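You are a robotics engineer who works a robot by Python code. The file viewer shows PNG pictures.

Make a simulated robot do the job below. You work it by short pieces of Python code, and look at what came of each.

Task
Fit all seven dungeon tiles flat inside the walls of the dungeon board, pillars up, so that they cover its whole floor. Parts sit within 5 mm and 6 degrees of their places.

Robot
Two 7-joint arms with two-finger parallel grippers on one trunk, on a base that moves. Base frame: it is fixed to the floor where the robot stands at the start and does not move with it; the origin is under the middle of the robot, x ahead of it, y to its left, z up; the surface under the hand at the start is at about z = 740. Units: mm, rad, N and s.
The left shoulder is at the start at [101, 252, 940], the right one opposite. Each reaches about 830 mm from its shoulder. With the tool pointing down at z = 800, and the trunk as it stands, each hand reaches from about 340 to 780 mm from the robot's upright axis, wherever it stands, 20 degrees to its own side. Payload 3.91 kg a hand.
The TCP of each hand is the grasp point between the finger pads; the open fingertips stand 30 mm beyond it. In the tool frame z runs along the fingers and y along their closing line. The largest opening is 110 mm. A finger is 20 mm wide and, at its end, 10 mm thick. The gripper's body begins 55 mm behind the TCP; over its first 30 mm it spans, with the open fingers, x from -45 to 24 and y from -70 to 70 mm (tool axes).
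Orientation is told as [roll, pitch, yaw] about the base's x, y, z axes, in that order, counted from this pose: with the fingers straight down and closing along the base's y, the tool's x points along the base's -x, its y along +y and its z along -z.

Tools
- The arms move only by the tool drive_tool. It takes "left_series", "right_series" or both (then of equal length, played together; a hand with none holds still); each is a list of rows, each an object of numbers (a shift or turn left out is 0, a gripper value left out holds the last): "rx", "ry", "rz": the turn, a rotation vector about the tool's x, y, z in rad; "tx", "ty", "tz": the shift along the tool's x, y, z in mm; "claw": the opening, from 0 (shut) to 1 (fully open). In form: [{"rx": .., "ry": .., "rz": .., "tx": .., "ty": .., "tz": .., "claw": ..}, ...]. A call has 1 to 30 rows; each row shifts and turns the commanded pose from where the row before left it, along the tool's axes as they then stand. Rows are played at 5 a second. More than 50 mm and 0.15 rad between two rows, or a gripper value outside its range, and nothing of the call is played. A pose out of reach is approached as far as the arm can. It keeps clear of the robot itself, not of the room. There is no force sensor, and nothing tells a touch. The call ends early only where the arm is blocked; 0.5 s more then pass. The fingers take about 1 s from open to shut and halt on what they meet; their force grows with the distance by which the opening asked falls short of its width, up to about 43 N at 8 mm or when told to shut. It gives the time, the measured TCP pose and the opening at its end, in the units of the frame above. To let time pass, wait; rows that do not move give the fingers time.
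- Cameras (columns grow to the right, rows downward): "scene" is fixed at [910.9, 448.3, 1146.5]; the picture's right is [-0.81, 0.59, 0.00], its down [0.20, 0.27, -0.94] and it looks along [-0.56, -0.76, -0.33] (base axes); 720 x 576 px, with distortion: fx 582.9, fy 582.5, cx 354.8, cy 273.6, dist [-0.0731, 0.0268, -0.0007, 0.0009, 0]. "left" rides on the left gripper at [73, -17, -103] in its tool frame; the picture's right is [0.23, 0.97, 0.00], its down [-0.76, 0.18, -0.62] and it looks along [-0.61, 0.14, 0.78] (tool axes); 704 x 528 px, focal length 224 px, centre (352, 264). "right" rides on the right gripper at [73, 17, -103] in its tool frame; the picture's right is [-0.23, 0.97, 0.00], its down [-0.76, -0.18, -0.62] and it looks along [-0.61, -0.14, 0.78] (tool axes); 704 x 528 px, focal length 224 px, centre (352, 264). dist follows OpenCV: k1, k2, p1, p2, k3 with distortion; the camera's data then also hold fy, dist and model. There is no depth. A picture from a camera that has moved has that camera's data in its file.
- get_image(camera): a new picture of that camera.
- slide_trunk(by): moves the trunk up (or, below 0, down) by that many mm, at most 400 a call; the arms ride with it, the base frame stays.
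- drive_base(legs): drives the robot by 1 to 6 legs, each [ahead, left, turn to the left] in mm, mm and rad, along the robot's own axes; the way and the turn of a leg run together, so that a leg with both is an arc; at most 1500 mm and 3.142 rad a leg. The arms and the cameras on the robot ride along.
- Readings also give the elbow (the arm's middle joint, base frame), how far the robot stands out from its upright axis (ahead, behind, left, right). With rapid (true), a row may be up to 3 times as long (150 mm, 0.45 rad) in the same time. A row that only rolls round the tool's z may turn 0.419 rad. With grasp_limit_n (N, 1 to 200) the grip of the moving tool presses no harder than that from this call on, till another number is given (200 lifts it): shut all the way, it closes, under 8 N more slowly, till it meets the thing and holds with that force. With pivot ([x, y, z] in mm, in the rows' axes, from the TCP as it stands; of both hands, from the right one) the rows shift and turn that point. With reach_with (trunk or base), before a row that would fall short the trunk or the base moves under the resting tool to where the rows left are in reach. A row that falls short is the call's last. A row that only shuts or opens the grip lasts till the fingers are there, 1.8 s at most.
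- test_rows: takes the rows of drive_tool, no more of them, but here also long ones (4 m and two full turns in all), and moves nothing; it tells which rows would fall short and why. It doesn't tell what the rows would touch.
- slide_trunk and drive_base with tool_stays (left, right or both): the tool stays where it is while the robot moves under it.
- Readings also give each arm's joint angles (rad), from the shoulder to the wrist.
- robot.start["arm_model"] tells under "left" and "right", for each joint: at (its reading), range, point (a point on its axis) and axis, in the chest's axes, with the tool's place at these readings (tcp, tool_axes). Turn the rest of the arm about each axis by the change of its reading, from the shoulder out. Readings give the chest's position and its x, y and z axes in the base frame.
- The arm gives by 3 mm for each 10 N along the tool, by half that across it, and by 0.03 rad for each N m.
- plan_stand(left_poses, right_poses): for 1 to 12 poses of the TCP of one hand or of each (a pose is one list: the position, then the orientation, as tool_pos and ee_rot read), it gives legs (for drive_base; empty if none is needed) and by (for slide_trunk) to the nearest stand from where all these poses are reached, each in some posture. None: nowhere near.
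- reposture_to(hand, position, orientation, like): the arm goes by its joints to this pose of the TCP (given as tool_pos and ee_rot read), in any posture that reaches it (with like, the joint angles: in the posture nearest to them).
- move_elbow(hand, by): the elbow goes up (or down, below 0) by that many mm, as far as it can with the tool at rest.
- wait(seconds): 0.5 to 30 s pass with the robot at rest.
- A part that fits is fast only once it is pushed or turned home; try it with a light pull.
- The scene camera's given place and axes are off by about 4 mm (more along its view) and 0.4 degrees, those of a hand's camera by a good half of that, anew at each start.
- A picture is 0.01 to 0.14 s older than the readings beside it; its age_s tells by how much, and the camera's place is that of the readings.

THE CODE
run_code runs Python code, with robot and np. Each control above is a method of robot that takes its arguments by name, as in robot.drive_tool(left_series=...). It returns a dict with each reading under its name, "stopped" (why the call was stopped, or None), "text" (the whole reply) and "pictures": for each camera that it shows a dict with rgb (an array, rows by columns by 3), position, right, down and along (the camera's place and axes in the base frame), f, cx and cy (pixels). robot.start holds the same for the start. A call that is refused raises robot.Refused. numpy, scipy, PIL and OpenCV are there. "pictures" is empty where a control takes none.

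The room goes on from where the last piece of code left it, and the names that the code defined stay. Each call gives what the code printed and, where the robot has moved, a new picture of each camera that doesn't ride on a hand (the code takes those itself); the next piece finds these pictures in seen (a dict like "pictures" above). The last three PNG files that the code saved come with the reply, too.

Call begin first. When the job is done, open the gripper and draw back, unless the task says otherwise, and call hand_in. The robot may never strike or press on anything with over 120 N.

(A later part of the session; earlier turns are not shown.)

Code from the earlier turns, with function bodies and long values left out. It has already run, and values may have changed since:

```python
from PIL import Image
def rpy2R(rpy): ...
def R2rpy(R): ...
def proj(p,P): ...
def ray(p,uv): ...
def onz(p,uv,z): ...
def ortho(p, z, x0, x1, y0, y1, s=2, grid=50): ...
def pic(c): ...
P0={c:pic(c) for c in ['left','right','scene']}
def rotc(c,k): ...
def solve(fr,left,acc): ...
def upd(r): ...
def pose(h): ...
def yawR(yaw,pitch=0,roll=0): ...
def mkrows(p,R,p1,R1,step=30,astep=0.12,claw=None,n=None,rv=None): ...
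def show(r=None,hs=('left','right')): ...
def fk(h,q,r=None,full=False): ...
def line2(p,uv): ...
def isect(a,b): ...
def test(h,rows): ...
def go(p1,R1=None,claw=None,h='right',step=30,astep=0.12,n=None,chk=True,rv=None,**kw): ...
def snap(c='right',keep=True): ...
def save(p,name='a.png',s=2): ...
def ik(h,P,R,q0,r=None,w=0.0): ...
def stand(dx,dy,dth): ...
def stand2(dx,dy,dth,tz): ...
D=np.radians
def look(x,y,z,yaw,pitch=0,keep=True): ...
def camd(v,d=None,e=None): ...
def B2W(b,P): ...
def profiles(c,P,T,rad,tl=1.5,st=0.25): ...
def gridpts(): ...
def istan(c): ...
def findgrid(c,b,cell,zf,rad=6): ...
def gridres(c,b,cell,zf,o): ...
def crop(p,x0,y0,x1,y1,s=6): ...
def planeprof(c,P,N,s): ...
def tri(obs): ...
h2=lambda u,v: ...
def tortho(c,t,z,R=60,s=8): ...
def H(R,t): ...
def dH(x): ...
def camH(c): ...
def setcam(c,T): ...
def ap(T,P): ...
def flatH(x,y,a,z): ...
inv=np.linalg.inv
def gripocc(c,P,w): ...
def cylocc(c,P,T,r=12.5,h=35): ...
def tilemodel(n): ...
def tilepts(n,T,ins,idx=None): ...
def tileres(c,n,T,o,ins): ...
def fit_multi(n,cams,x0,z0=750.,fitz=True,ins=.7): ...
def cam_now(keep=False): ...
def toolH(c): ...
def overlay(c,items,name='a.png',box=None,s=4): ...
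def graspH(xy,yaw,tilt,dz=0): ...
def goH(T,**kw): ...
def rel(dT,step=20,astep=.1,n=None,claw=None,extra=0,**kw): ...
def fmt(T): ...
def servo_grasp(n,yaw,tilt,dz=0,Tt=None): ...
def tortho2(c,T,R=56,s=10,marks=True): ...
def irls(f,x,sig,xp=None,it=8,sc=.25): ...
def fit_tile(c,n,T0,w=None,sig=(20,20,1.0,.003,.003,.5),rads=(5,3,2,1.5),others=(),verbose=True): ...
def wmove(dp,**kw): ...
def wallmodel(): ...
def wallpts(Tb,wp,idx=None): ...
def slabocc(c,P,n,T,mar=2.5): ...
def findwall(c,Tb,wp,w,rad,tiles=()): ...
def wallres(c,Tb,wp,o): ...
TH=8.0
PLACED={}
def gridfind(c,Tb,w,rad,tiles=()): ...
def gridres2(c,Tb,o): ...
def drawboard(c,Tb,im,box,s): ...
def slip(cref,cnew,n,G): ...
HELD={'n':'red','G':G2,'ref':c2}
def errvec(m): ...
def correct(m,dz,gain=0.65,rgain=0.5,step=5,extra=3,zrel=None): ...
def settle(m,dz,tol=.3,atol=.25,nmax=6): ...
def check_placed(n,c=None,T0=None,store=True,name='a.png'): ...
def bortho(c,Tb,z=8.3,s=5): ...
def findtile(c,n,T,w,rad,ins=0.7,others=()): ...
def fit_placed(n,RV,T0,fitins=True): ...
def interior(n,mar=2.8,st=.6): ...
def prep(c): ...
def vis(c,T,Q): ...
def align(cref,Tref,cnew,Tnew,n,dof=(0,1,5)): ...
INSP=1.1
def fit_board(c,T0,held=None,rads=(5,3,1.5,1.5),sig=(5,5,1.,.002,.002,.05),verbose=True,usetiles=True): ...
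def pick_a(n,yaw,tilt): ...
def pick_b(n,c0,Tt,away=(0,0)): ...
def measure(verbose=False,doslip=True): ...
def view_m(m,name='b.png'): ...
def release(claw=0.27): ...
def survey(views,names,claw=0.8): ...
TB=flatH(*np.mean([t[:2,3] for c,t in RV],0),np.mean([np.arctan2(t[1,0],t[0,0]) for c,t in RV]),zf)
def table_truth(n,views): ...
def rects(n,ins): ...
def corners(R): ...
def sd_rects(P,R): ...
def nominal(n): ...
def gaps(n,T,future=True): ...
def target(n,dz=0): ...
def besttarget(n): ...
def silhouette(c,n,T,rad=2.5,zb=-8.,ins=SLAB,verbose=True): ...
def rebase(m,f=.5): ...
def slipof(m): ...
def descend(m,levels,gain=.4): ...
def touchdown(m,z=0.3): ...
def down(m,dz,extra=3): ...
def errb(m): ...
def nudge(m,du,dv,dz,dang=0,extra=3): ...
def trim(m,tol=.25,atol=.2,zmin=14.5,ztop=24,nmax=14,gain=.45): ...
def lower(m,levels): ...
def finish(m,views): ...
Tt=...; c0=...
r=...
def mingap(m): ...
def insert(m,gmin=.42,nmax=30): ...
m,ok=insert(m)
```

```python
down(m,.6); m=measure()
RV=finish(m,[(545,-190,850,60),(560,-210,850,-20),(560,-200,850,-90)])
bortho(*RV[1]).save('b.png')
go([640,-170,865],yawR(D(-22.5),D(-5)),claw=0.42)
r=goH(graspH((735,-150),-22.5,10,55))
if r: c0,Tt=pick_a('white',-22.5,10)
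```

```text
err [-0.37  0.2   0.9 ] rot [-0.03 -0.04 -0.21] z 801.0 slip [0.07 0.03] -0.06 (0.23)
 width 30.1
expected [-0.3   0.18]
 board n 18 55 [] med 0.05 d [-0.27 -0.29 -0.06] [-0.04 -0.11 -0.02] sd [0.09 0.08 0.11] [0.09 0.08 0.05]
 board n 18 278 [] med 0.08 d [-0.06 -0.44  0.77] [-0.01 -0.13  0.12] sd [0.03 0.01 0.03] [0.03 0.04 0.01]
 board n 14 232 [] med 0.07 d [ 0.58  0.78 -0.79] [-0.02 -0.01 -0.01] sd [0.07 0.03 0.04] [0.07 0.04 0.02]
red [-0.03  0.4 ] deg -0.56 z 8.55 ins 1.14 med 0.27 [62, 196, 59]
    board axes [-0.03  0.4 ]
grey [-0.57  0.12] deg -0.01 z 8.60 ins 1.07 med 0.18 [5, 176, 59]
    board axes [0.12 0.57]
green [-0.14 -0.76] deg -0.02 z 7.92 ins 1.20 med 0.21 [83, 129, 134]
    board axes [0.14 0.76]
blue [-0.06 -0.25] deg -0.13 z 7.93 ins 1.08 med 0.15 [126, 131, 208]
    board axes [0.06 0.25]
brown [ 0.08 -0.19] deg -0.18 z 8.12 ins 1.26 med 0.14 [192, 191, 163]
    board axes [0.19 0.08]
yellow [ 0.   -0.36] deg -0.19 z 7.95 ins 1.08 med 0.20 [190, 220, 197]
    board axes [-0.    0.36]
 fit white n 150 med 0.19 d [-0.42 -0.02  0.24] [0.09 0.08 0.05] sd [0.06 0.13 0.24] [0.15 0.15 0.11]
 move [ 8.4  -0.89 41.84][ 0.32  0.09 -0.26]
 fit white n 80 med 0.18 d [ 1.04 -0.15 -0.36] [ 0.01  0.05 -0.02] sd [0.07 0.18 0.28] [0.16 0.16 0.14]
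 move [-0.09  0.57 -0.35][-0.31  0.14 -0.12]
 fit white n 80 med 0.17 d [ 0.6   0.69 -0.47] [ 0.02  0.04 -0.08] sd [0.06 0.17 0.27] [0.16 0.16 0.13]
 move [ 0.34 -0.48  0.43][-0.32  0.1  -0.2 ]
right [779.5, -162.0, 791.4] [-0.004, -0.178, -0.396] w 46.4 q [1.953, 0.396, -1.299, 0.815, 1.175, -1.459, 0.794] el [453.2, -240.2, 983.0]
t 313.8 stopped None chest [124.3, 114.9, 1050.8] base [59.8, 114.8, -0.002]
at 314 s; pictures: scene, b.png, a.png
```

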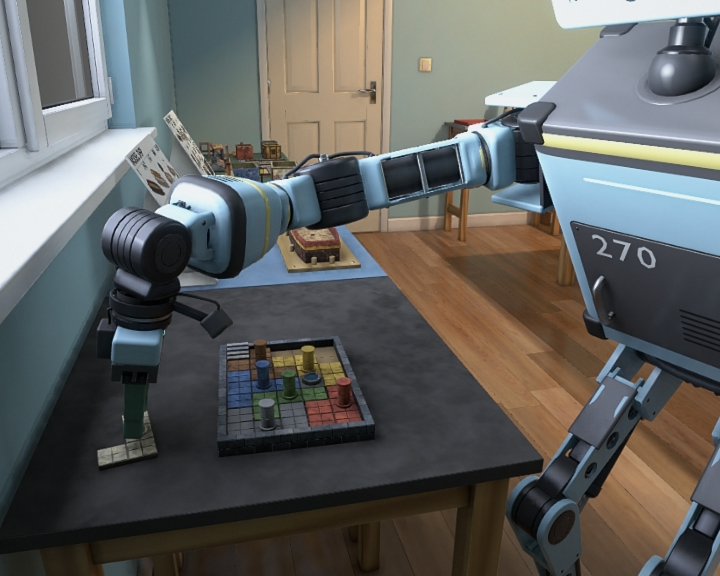

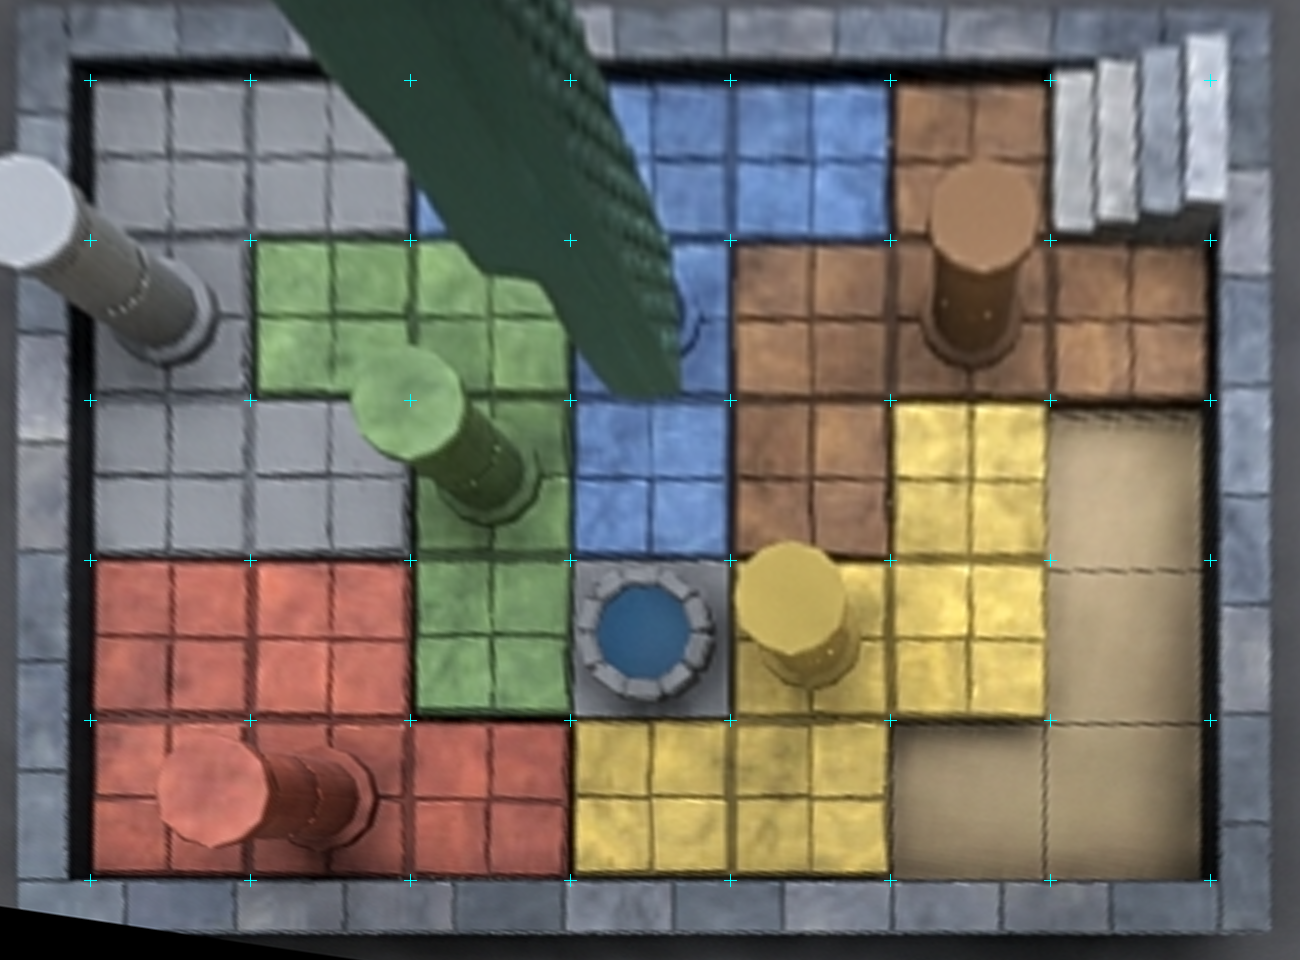

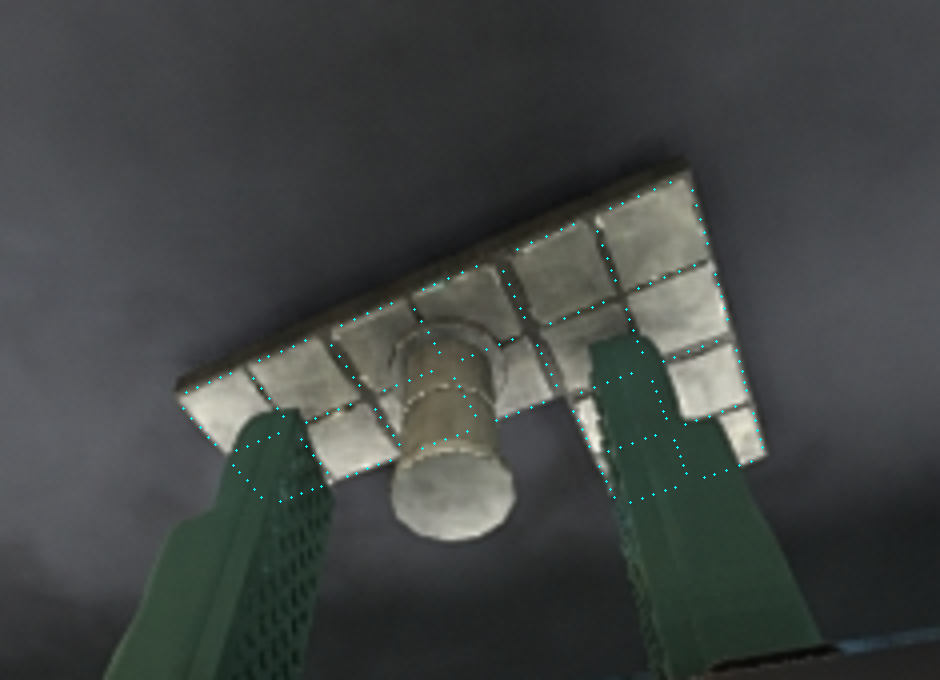

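```python
for n,(du,dv,da) in dict(red=(-.56,.28,-.55),grey=(-.48,.64,0),green=(.02,.76,.04),blue=(-.07,.35,-.16),brown=(.12,.15,-.04)).items():
    T=nominal(n)@flatH(0,0,D(da),0); T[:2,3]+=[du,dv]; PLACED[n]=T
Ty=PLACED.pop('yellow')
RV2=[(c,fit_board(c,TB,('yellow',TB@Ty))) for c,_ in RV]
T,_=fit_placed('yellow',RV2,nominal('yellow')); T[2,3]=TH; PLACED['yellow']=T; print((T[:2,3]-nominal('yellow')[:2,3]).round(2))
pick_b('white',c0,Tt,away=(-35,14))
silhouette(HELD['ref'],'white',toolH(HELD['ref'])@HELD['G'])
HELD['G'][1,3]=0.5*HELD['G'][1,3]-0.05
besttarget('white')
r=go([680,-200,865],yawR(D(0),D(-10)))
if r: r=goH(TB@target('white',58)@inv(HELD['G'])); show(hs=['right'])
m=measure(True); view_m(m)
```

```text
board n 18 55 [57, 5, 84, 126, 192] med 0.06 d [-0.29 -0.32 -0.05] [-0.08 -0.1   0.  ] sd [0.04 0.03 0.07] [0.06 0.05 0.02]
 board n 18 280 [190, 176, 128, 131, 192] med 0.07 d [ 0.08 -0.34  0.68] [ 0.02 -0.01  0.06] sd [0.02 0.01 0.02] [0.02 0.02 0.01]
 board n 14 232 [41, 50, 132, 209, 136] med 0.09 d [ 0.64  0.74 -0.85] [ 0.03 -0.01 -0.  ] sd [0.02 0.02 0.03] [0.05 0.03 0.01]
yellow [ 0.07 -0.36] deg -0.17 z 7.90 ins 1.06 med 0.19 [189, 220, 196]
[-0.07  0.36]
width 17.7
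 fit white n 126 med 0.20 d [-0.32 -0.04 -0.36] [ 0.03  0.01 -0.07] sd [0.05 0.15 0.21] [0.1 0.1 0.1]
 slip [ 0.01 -0.01] deg -0.01 rms 0.26 4491
 fit white n 123 med 0.17 d [-0.02 -0.02 -0.03] [ 0.08  0.07 -0.01] sd [0.05 0.13 0.19] [0.13 0.14 0.1 ]
G [ 4.63  0.08 41.98][ 108.62 -133.05   -9.06]  vs first [-0.01 -0.03 -0.03][ 0.08  0.07 -0.01]
white bias [-0.01  0.06] deg -0.04 min gap 1.08
right [515.7, -225.5, 860.1] [-0.003, -0.174, 0.945] w 17.7 q [1.885, 1.285, -1.218, 2.093, 1.569, -1.511, -0.15] el [259.6, -449.2, 1012.8]
t 321.2 stopped None chest [125.6, 114.9, 1046.2] base [59.8, 114.8, -0.002]
 board n 8 133 [41, 0, 24, 16, 60, 0] med 0.06 d [-0.04 -0.21  0.09] [ 0.   -0.05 -0.07] sd [0.07 0.03 0.08] [0.07 0.06 0.02]
  err [-0.37  0.7  59.17] rot [0.01 0.19 0.28] z 860.1 slip [ 0.15 -0.03] 0.11 (0.50)
at 321 s; pictures: scene, a.png, b.png
```

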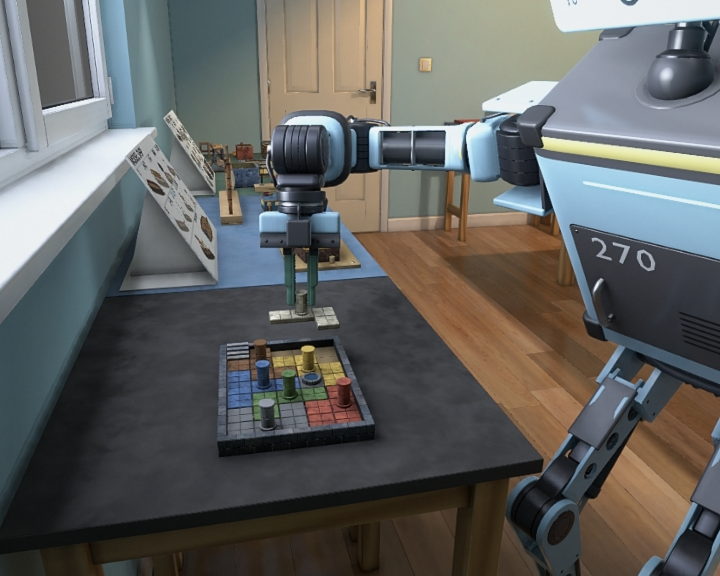

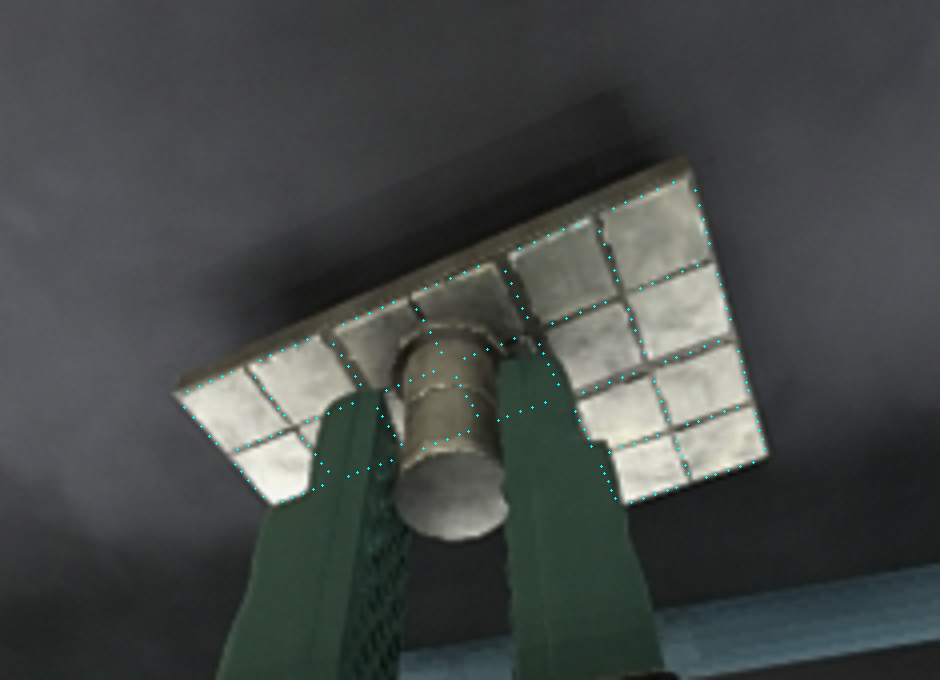

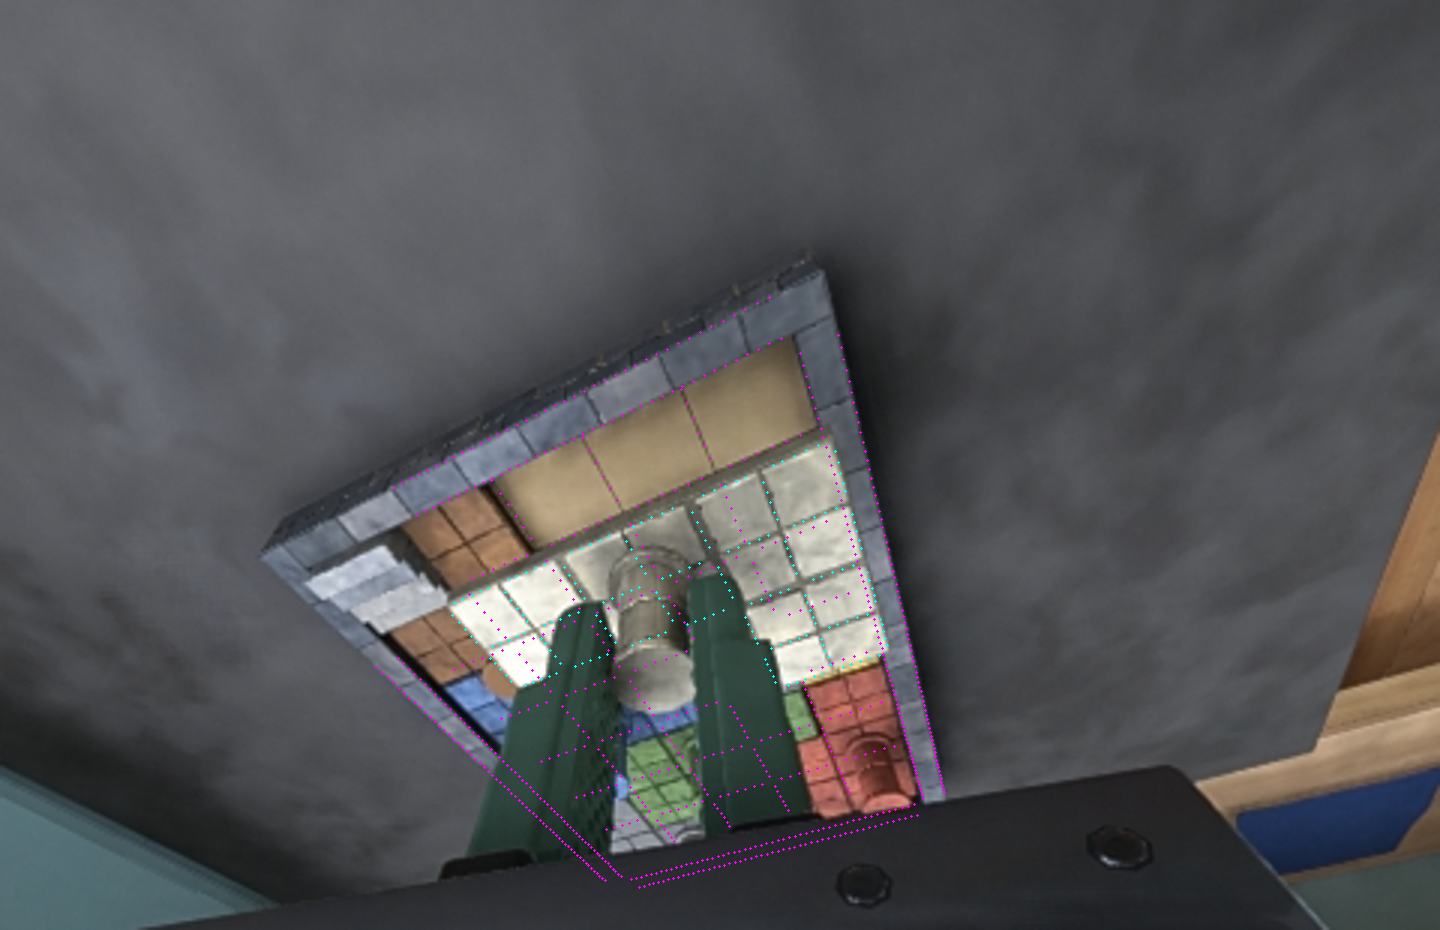

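```python
interior.__defaults__=(5.0,.6)
rebase(m); m=measure(); correct(m,27,step=10,gain=.8,rgain=.6); m=measure()
for k in range(5):
    e=errb(m); a=errvec(m)[5]
    if mingap(m)>.7 and k>0: break
    nudge(m,-e[0]*.35,-e[1]*.35,1.0,-a*.4); m=measure()
m,ok=insert(m,gmin=.5); print(ok); view_m(m)
```

```text
err [-0.38  0.62 59.17] rot [0.01 0.19 0.22] z 860.1 slip [ 0. -0.] 0.00 (0.03)
  err [-0.75  0.93 26.93] rot [0.   0.29 0.08] z 827.5 slip [-0.03 -0.01] -0.01 (0.16)
  err [-0.6   1.   25.72] rot [0.05 0.28 0.11] z 827.5 slip [-0.03 -0.01] 0.01 (0.16)
  err [-0.26 -0.09 24.84] rot [ 0.    0.31 -0.43] z 825.3 slip [-0.01 -0.  ] 0.01 (0.17)
     gap 0.74
  err [-0.39 -0.1  20.78] rot [ 0.04  0.3  -0.38] z 821.7 slip [-0.03 -0.01] 0.03 (0.20)
     gap 0.66
  err [-0.13 -0.03 16.76] rot [ 0.17  0.29 -0.36] z 817.8 slip [-0.02 -0.01] 0.03 (0.22)
     gap 0.91
  err [-0.3   0.01 14.67] rot [ 0.02  0.33 -0.35] z 815.2 slip [-0.02 -0.01] 0.02 (0.20)
     gap 0.77
  err [-0.25 -0.02 12.38] rot [-0.01  0.29 -0.34] z 814.1 slip [-0.03 -0.01] 0.03 (0.20)
     gap 0.82
  err [-0.15  0.01 10.23] rot [ 0.06  0.37 -0.33] z 811.8 slip [-0.04 -0.02] 0.02 (0.21)
     gap 0.93
  err [-0.24 -0.03  7.97] rot [ 0.09  0.31 -0.33] z 807.9 slip [-0.04 -0.02] 0.02 (0.21)
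     gap 0.85
  err [0.   0.05 5.83] rot [ 0.11  0.34 -0.27] z 806.3 slip [-0.04 -0.01] 0.03 (0.21)
     gap 0.85
  err [-0.25  0.05  3.56] rot [ 0.11  0.32 -0.29] z 804.6 slip [-0.04 -0.03] 0.02 (0.21)
     gap 0.87
  err [-0.12  0.04  1.42] rot [ 0.    0.3  -0.28] z 802.0 slip [-0.02 -0.02] 0.02 (0.23)
     gap 0.97
True
at 333 s; pictures: scene, b.png
```

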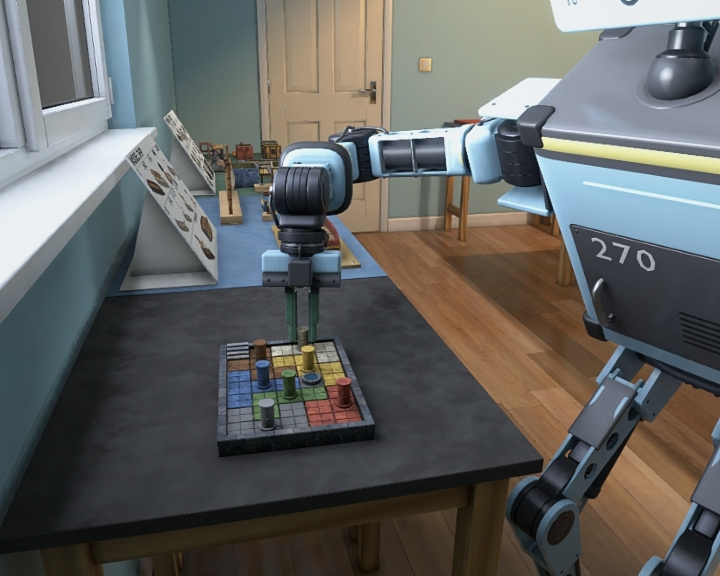

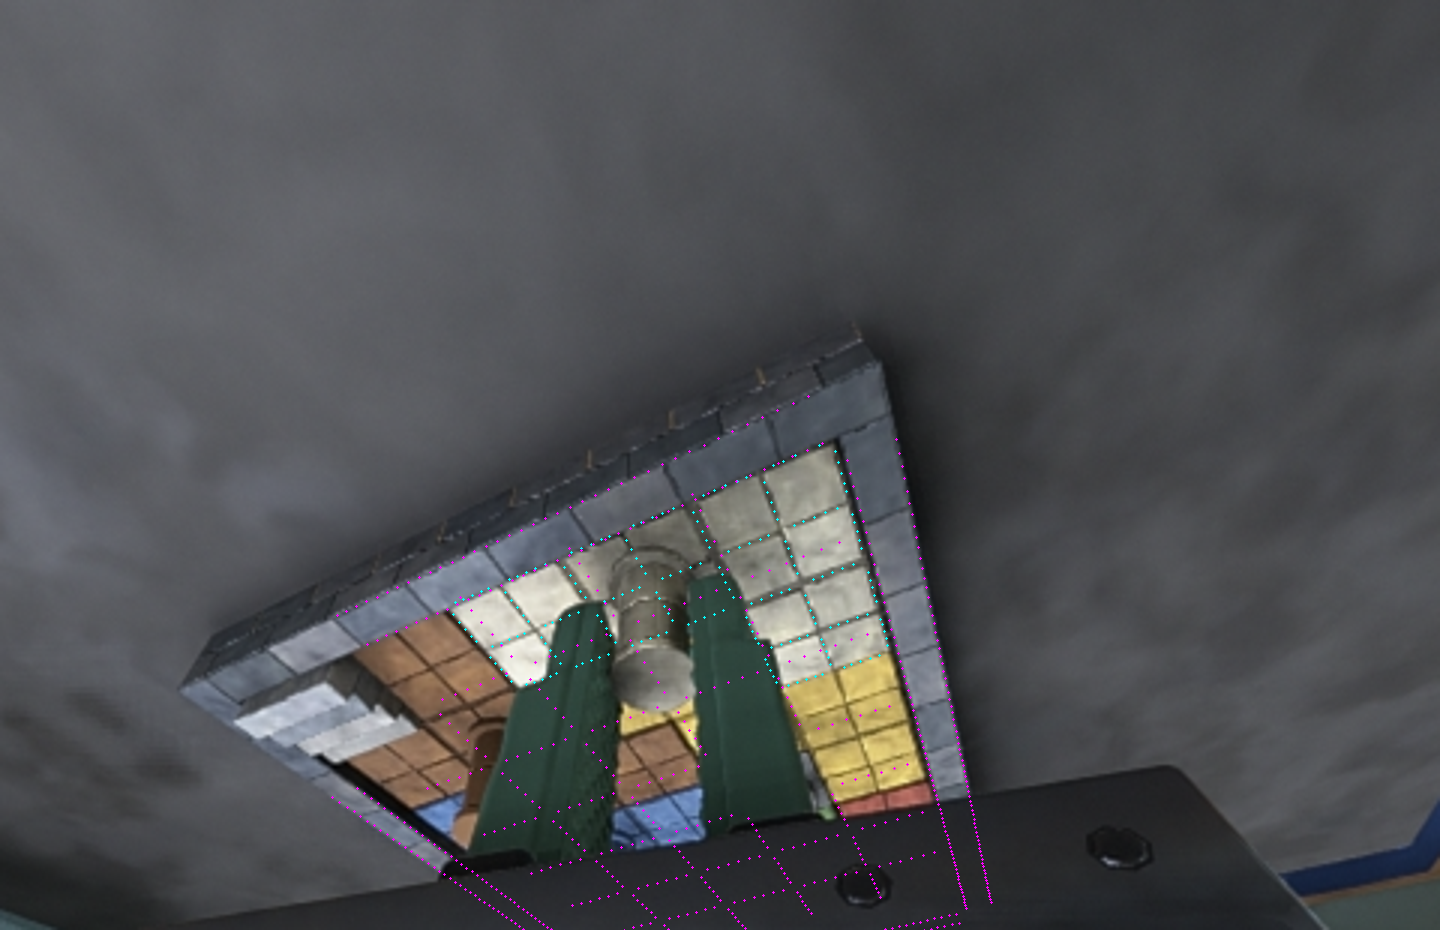

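```python
down(m,1.1); m=measure()
RV=finish(m,[(585,-175,865,66),(595,-155,865,-24),(585,-130,865,-100)])
bortho(*RV[1]).save('a.png')
for n in PLACED:
    x=np.zeros(6)
    T0=nominal(n)
    for rad in (2,1.5):
        obs=[findtile(c,n,Tb@T0@dH(x),c['rd']['right_width'],rad,INSP,[Tb@T for k,T in PLACED.items() if k!=n]) for c,Tb in RV]
        x,r_,sd=irls(lambda y:np.concatenate([tileres(c,n,Tb@T0@dH(y),o,INSP) for (c,Tb),o in zip(RV,obs)]),x,[3,3,3,.1,.1,.1])
    print(n,'off',x[:3].round(2),'tilt/turn deg',np.degrees(x[3:]).round(2))
```

```text
err [-0.23  0.06  0.21] rot [ 0.02  0.33 -0.28] z 800.7 slip [-0.03 -0.01] 0.03 (0.28)
 width 29.7
expected [-0.24  0.12]
 board n 0 200 [] med 0.07 d [ 1.45  0.07 -1.28] [ 0.03 -0.07 -0.05] sd [0.03 0.05 0.05] [0.1  0.04 0.02]
 board n 0 272 [] med 0.09 d [-1.31 -0.64  0.17] [0.06 0.05 0.03] sd [0.05 0.02 0.03] [0.03 0.05 0.02]
 board n 0 206 [] med 0.08 d [ 0.26 -0.51 -0.66] [-0.1  -0.04 -0.  ] sd [0.02 0.04 0.04] [0.07 0.04 0.02]
red [-0.41  0.27] deg -0.51 z 8.50 ins 1.20 med 0.20 [90, 212, 209]
    board axes [-0.41  0.27]
grey [-0.48 -0.33] deg 0.02 z 8.51 ins 1.07 med 0.18 [146, 128, 214]
    board axes [-0.33  0.48]
green [-0.05 -0.69] deg 0.08 z 8.15 ins 1.27 med 0.17 [125, 139, 175]
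    board axes [0.05 0.69]
blue [ 0.13 -0.3 ] deg -0.12 z 7.99 ins 1.11 med 0.14 [217, 207, 137]
    board axes [-0.13  0.3 ]
brown [0.16 0.1 ] deg 0.01 z 8.33 ins 1.29 med 0.13 [219, 180, 125]
    board axes [-0.1   0.16]
yellow [ 0.22 -0.39] deg -0.19 z 8.25 ins 1.10 med 0.19 [187, 217, 168]
    board axes [-0.22  0.39]
white [0.16 0.73] deg -0.28 z 8.39 ins 1.17 med 0.19 [170, 176, 126]
    board axes [-0.73  0.16]
red off [-0.43  0.28  0.45] tilt/turn deg [-0.23  0.08 -0.48]
grey off [-0.47 -0.29  0.61] tilt/turn deg [ 0.02 -0.49  0.07]
green off [ 0.02 -0.75  0.12] tilt/turn deg [0.49 0.23 0.07]
blue off [ 0.13 -0.32 -0.01] tilt/turn deg [ 0.08 -0.12 -0.11]
brown off [0.23 0.04 0.23] tilt/turn deg [-0.12  0.35 -0.01]
yellow off [ 0.24 -0.42  0.45] tilt/turn deg [-0.23 -0.92 -0.24]
white off [0.17 0.68 0.31] tilt/turn deg [-0.39  0.23 -0.33]
at 345 s; pictures: scene, a.png
```

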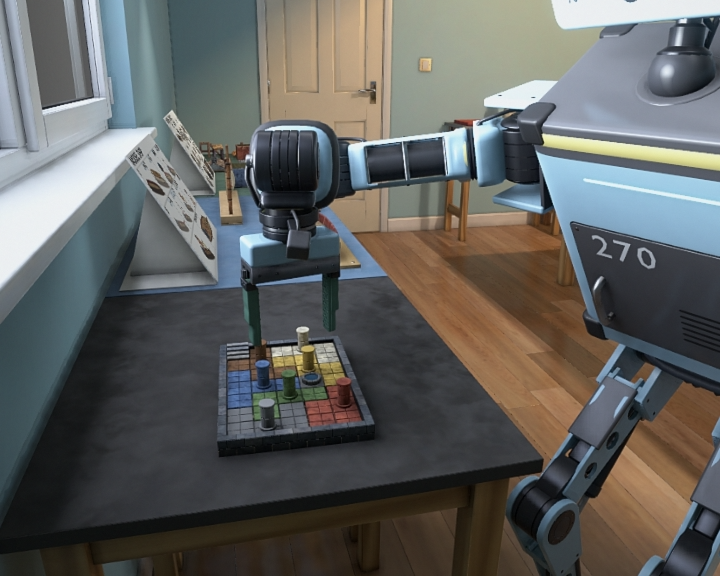

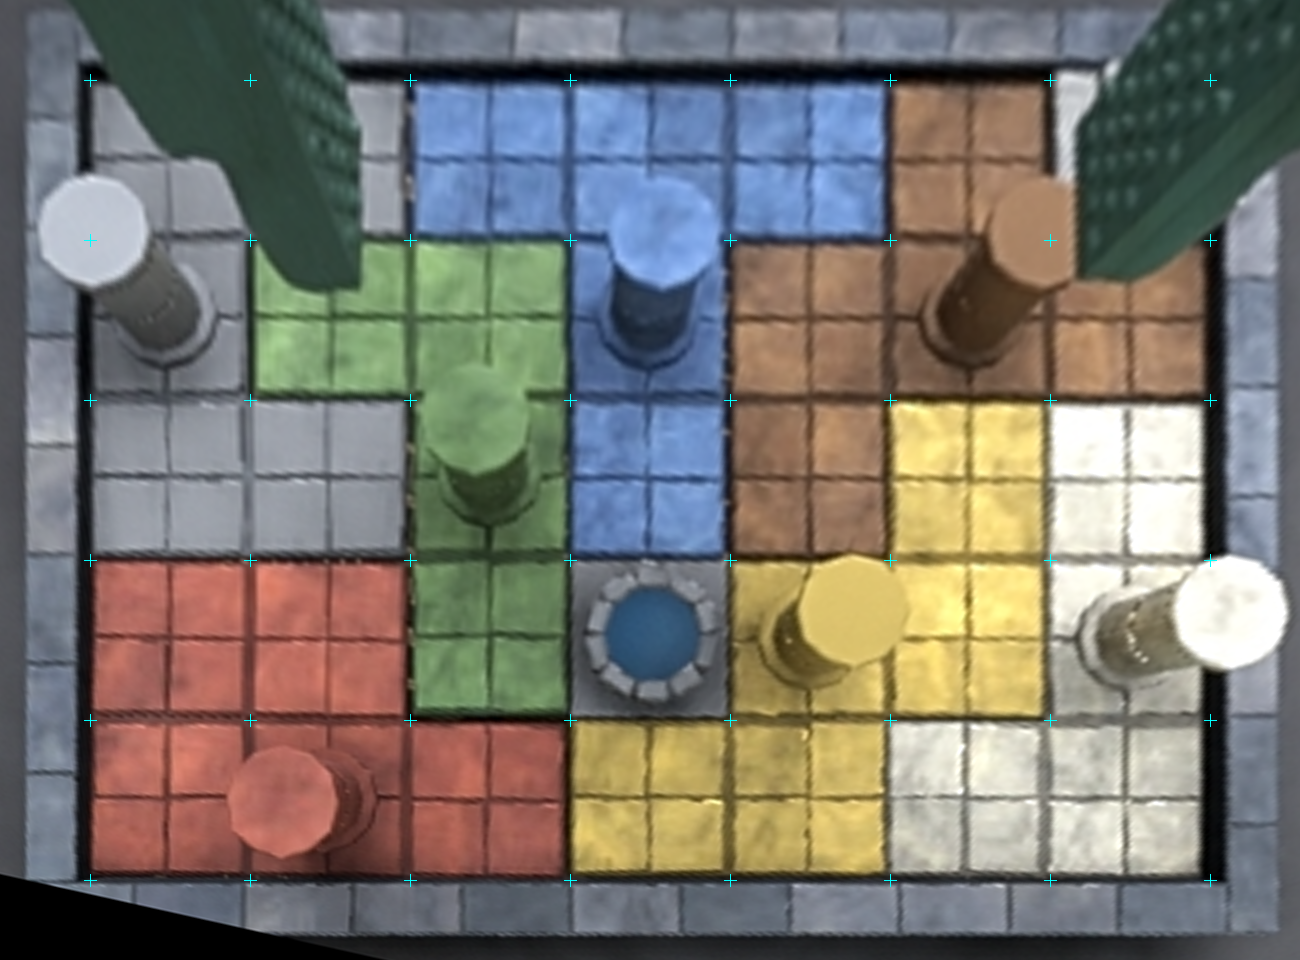

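```python
go([560,-180,920],yawR(D(-24)),claw=1.0)
go([480,-300,1000],yawR(0),claw=1.0)
upd(robot.wait(seconds=3)); show()
c=cam_now(); Tb=fit_board(c,TB,None); 
s1=pic('scene')
W=Image.new('RGB',(1500,1080))
for k,p in enumerate((P0['scene'],s1)): W.paste(crop(p,90,100,480,480,2).resize((750,731)),(750*k,0))
W.paste(crop(s1,200,315,390,465,2).resize((442,349),Image.LANCZOS),(900,731))
W.save('a.png'); save(c,'b.png')
```

```text
left [579.7, 414.8, 1099.3] [0.0, -0.002, -0.002] w 110.2 q [2.635, 0.817, -1.508, 1.511, -1.246, 1.99, -2.367] el [360.3, 591.6, 1156.7]
right [479.0, -299.5, 1000.4] [-0.005, 0.003, 0.002] w 109.8 q [2.133, 1.312, -1.061, 1.969, 1.765, -2.026, 0.695] el [251.6, -452.1, 1050.7]
t 352.3 stopped None chest [123.8, 115.6, 1050.2] base [59.8, 114.8, -0.002]
 board n 0 157 [146, 67, 43, 42, 76, 173, 153] med 0.05 d [-0.81 -0.03  0.86] [ 0.02  0.12 -0.03] sd [0.08 0.06 0.14] [0.06 0.05 0.03]
at 352 s; pictures: scene, a.png, b.png
```

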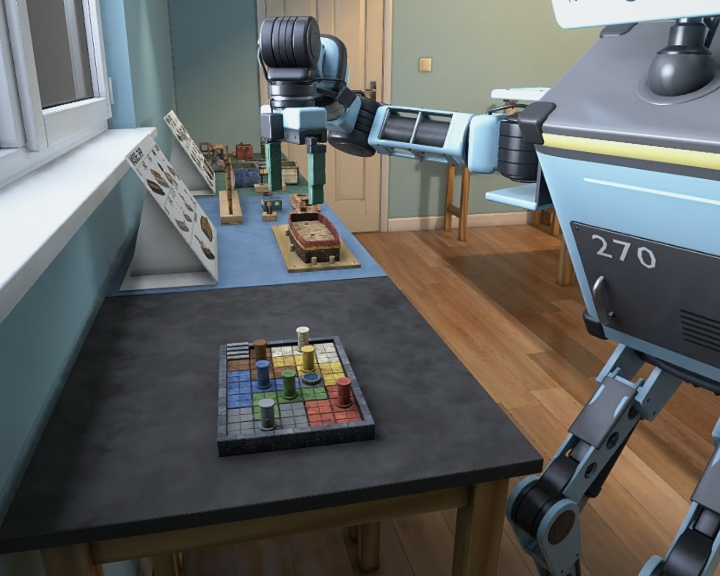

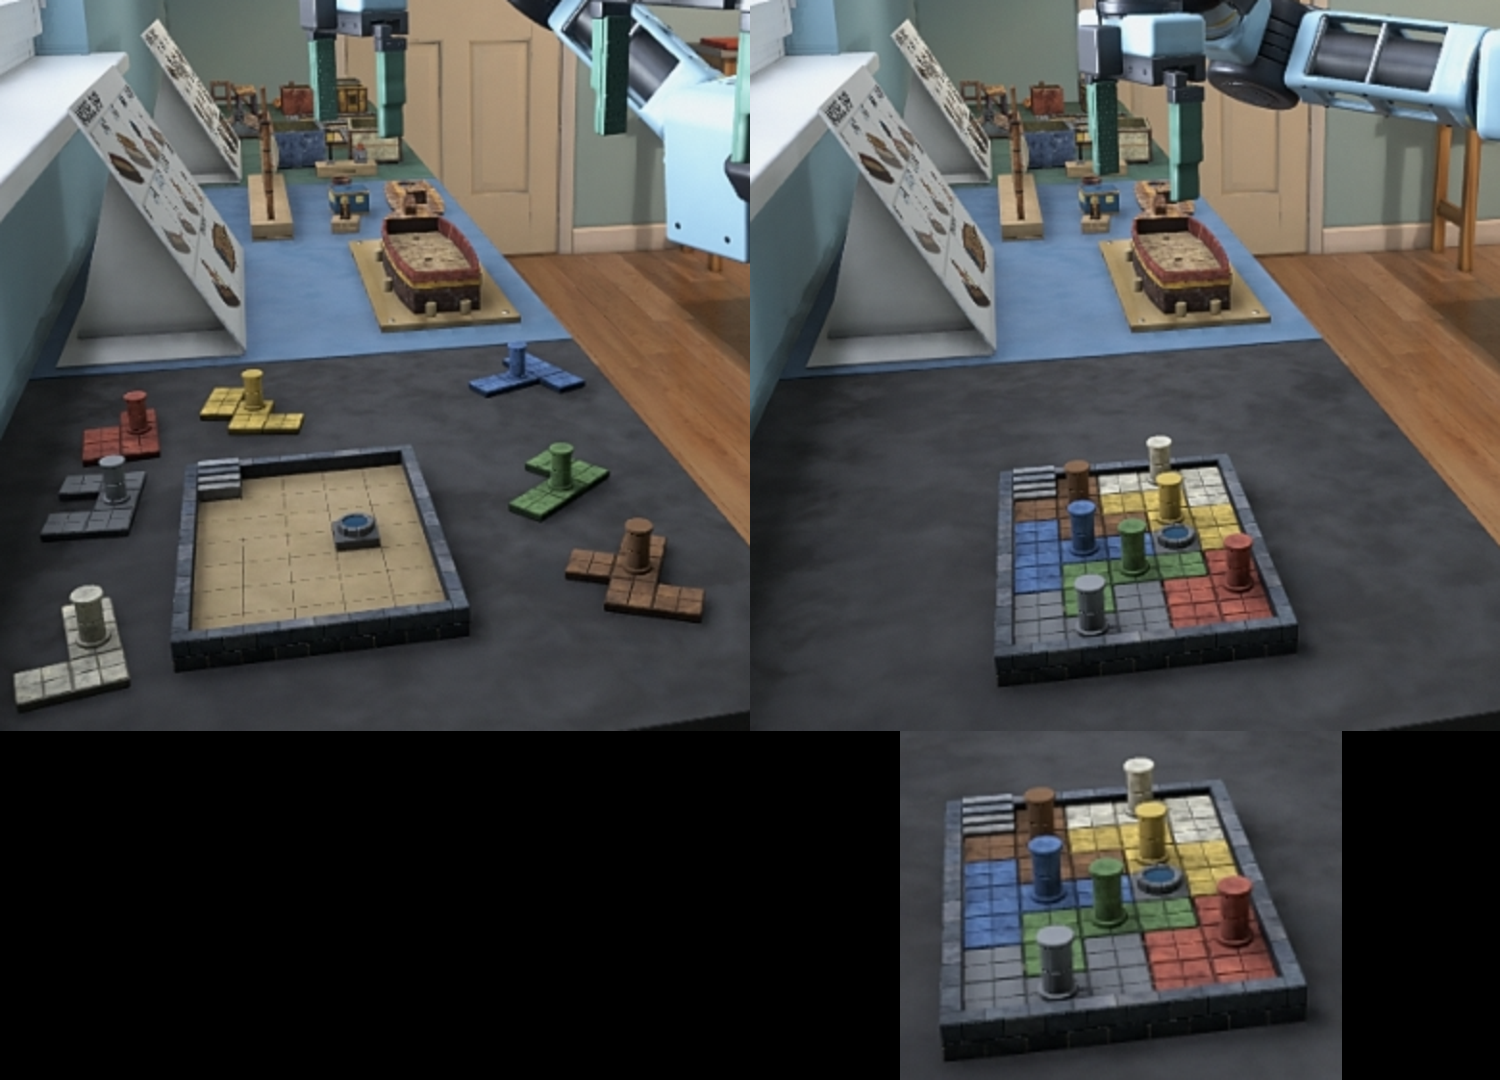

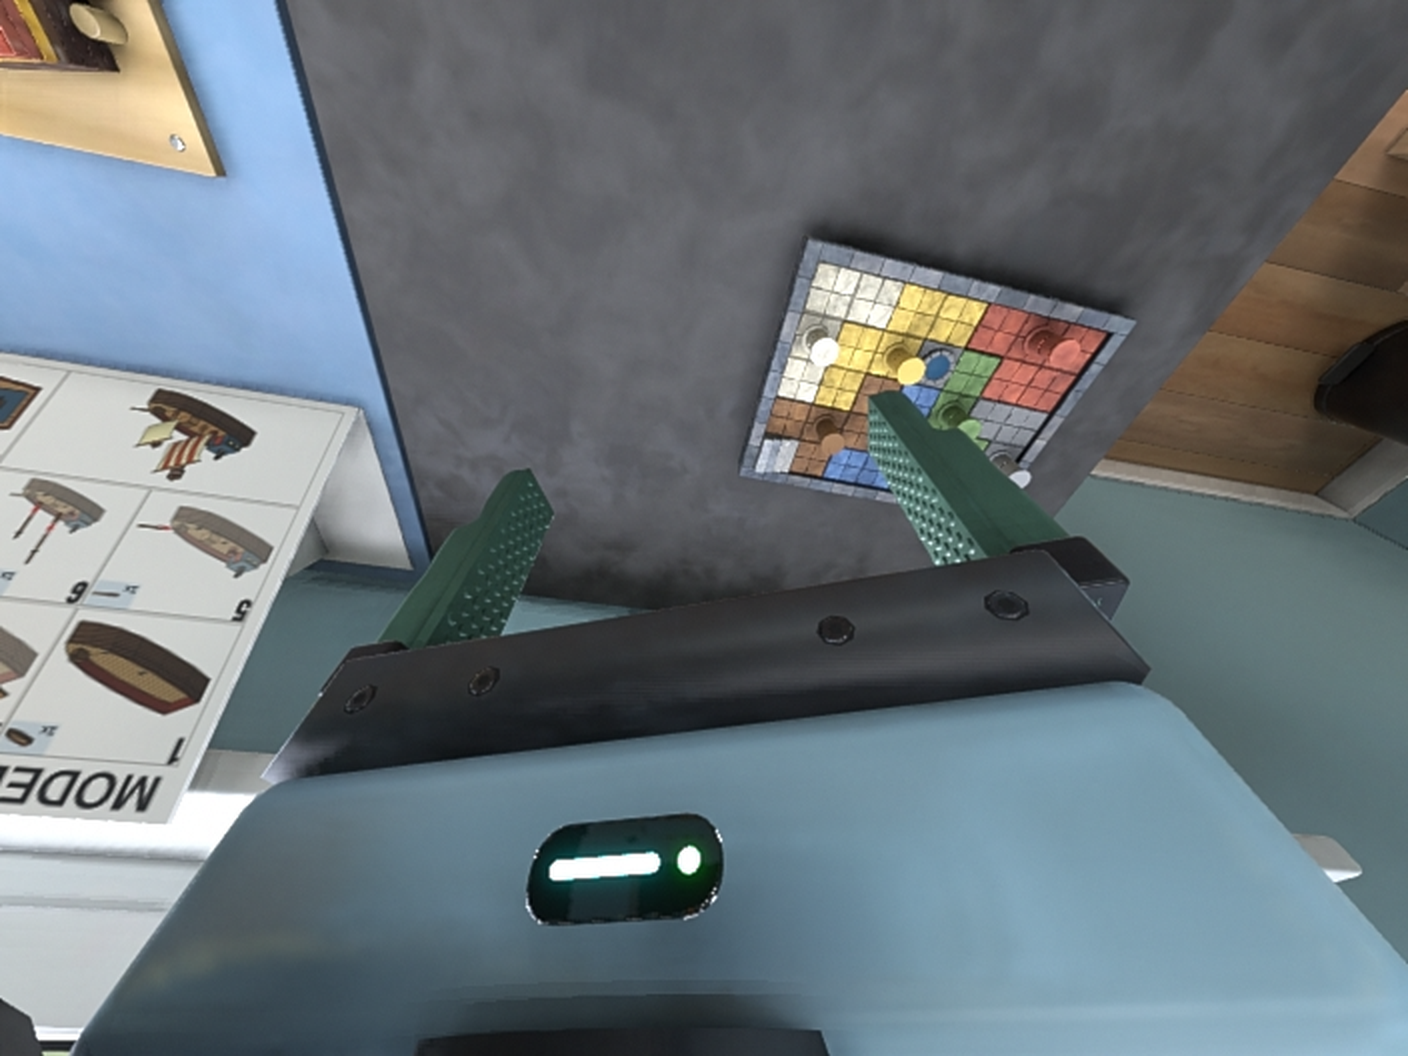

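Request:
hand_in()

```text
Handed in.
```

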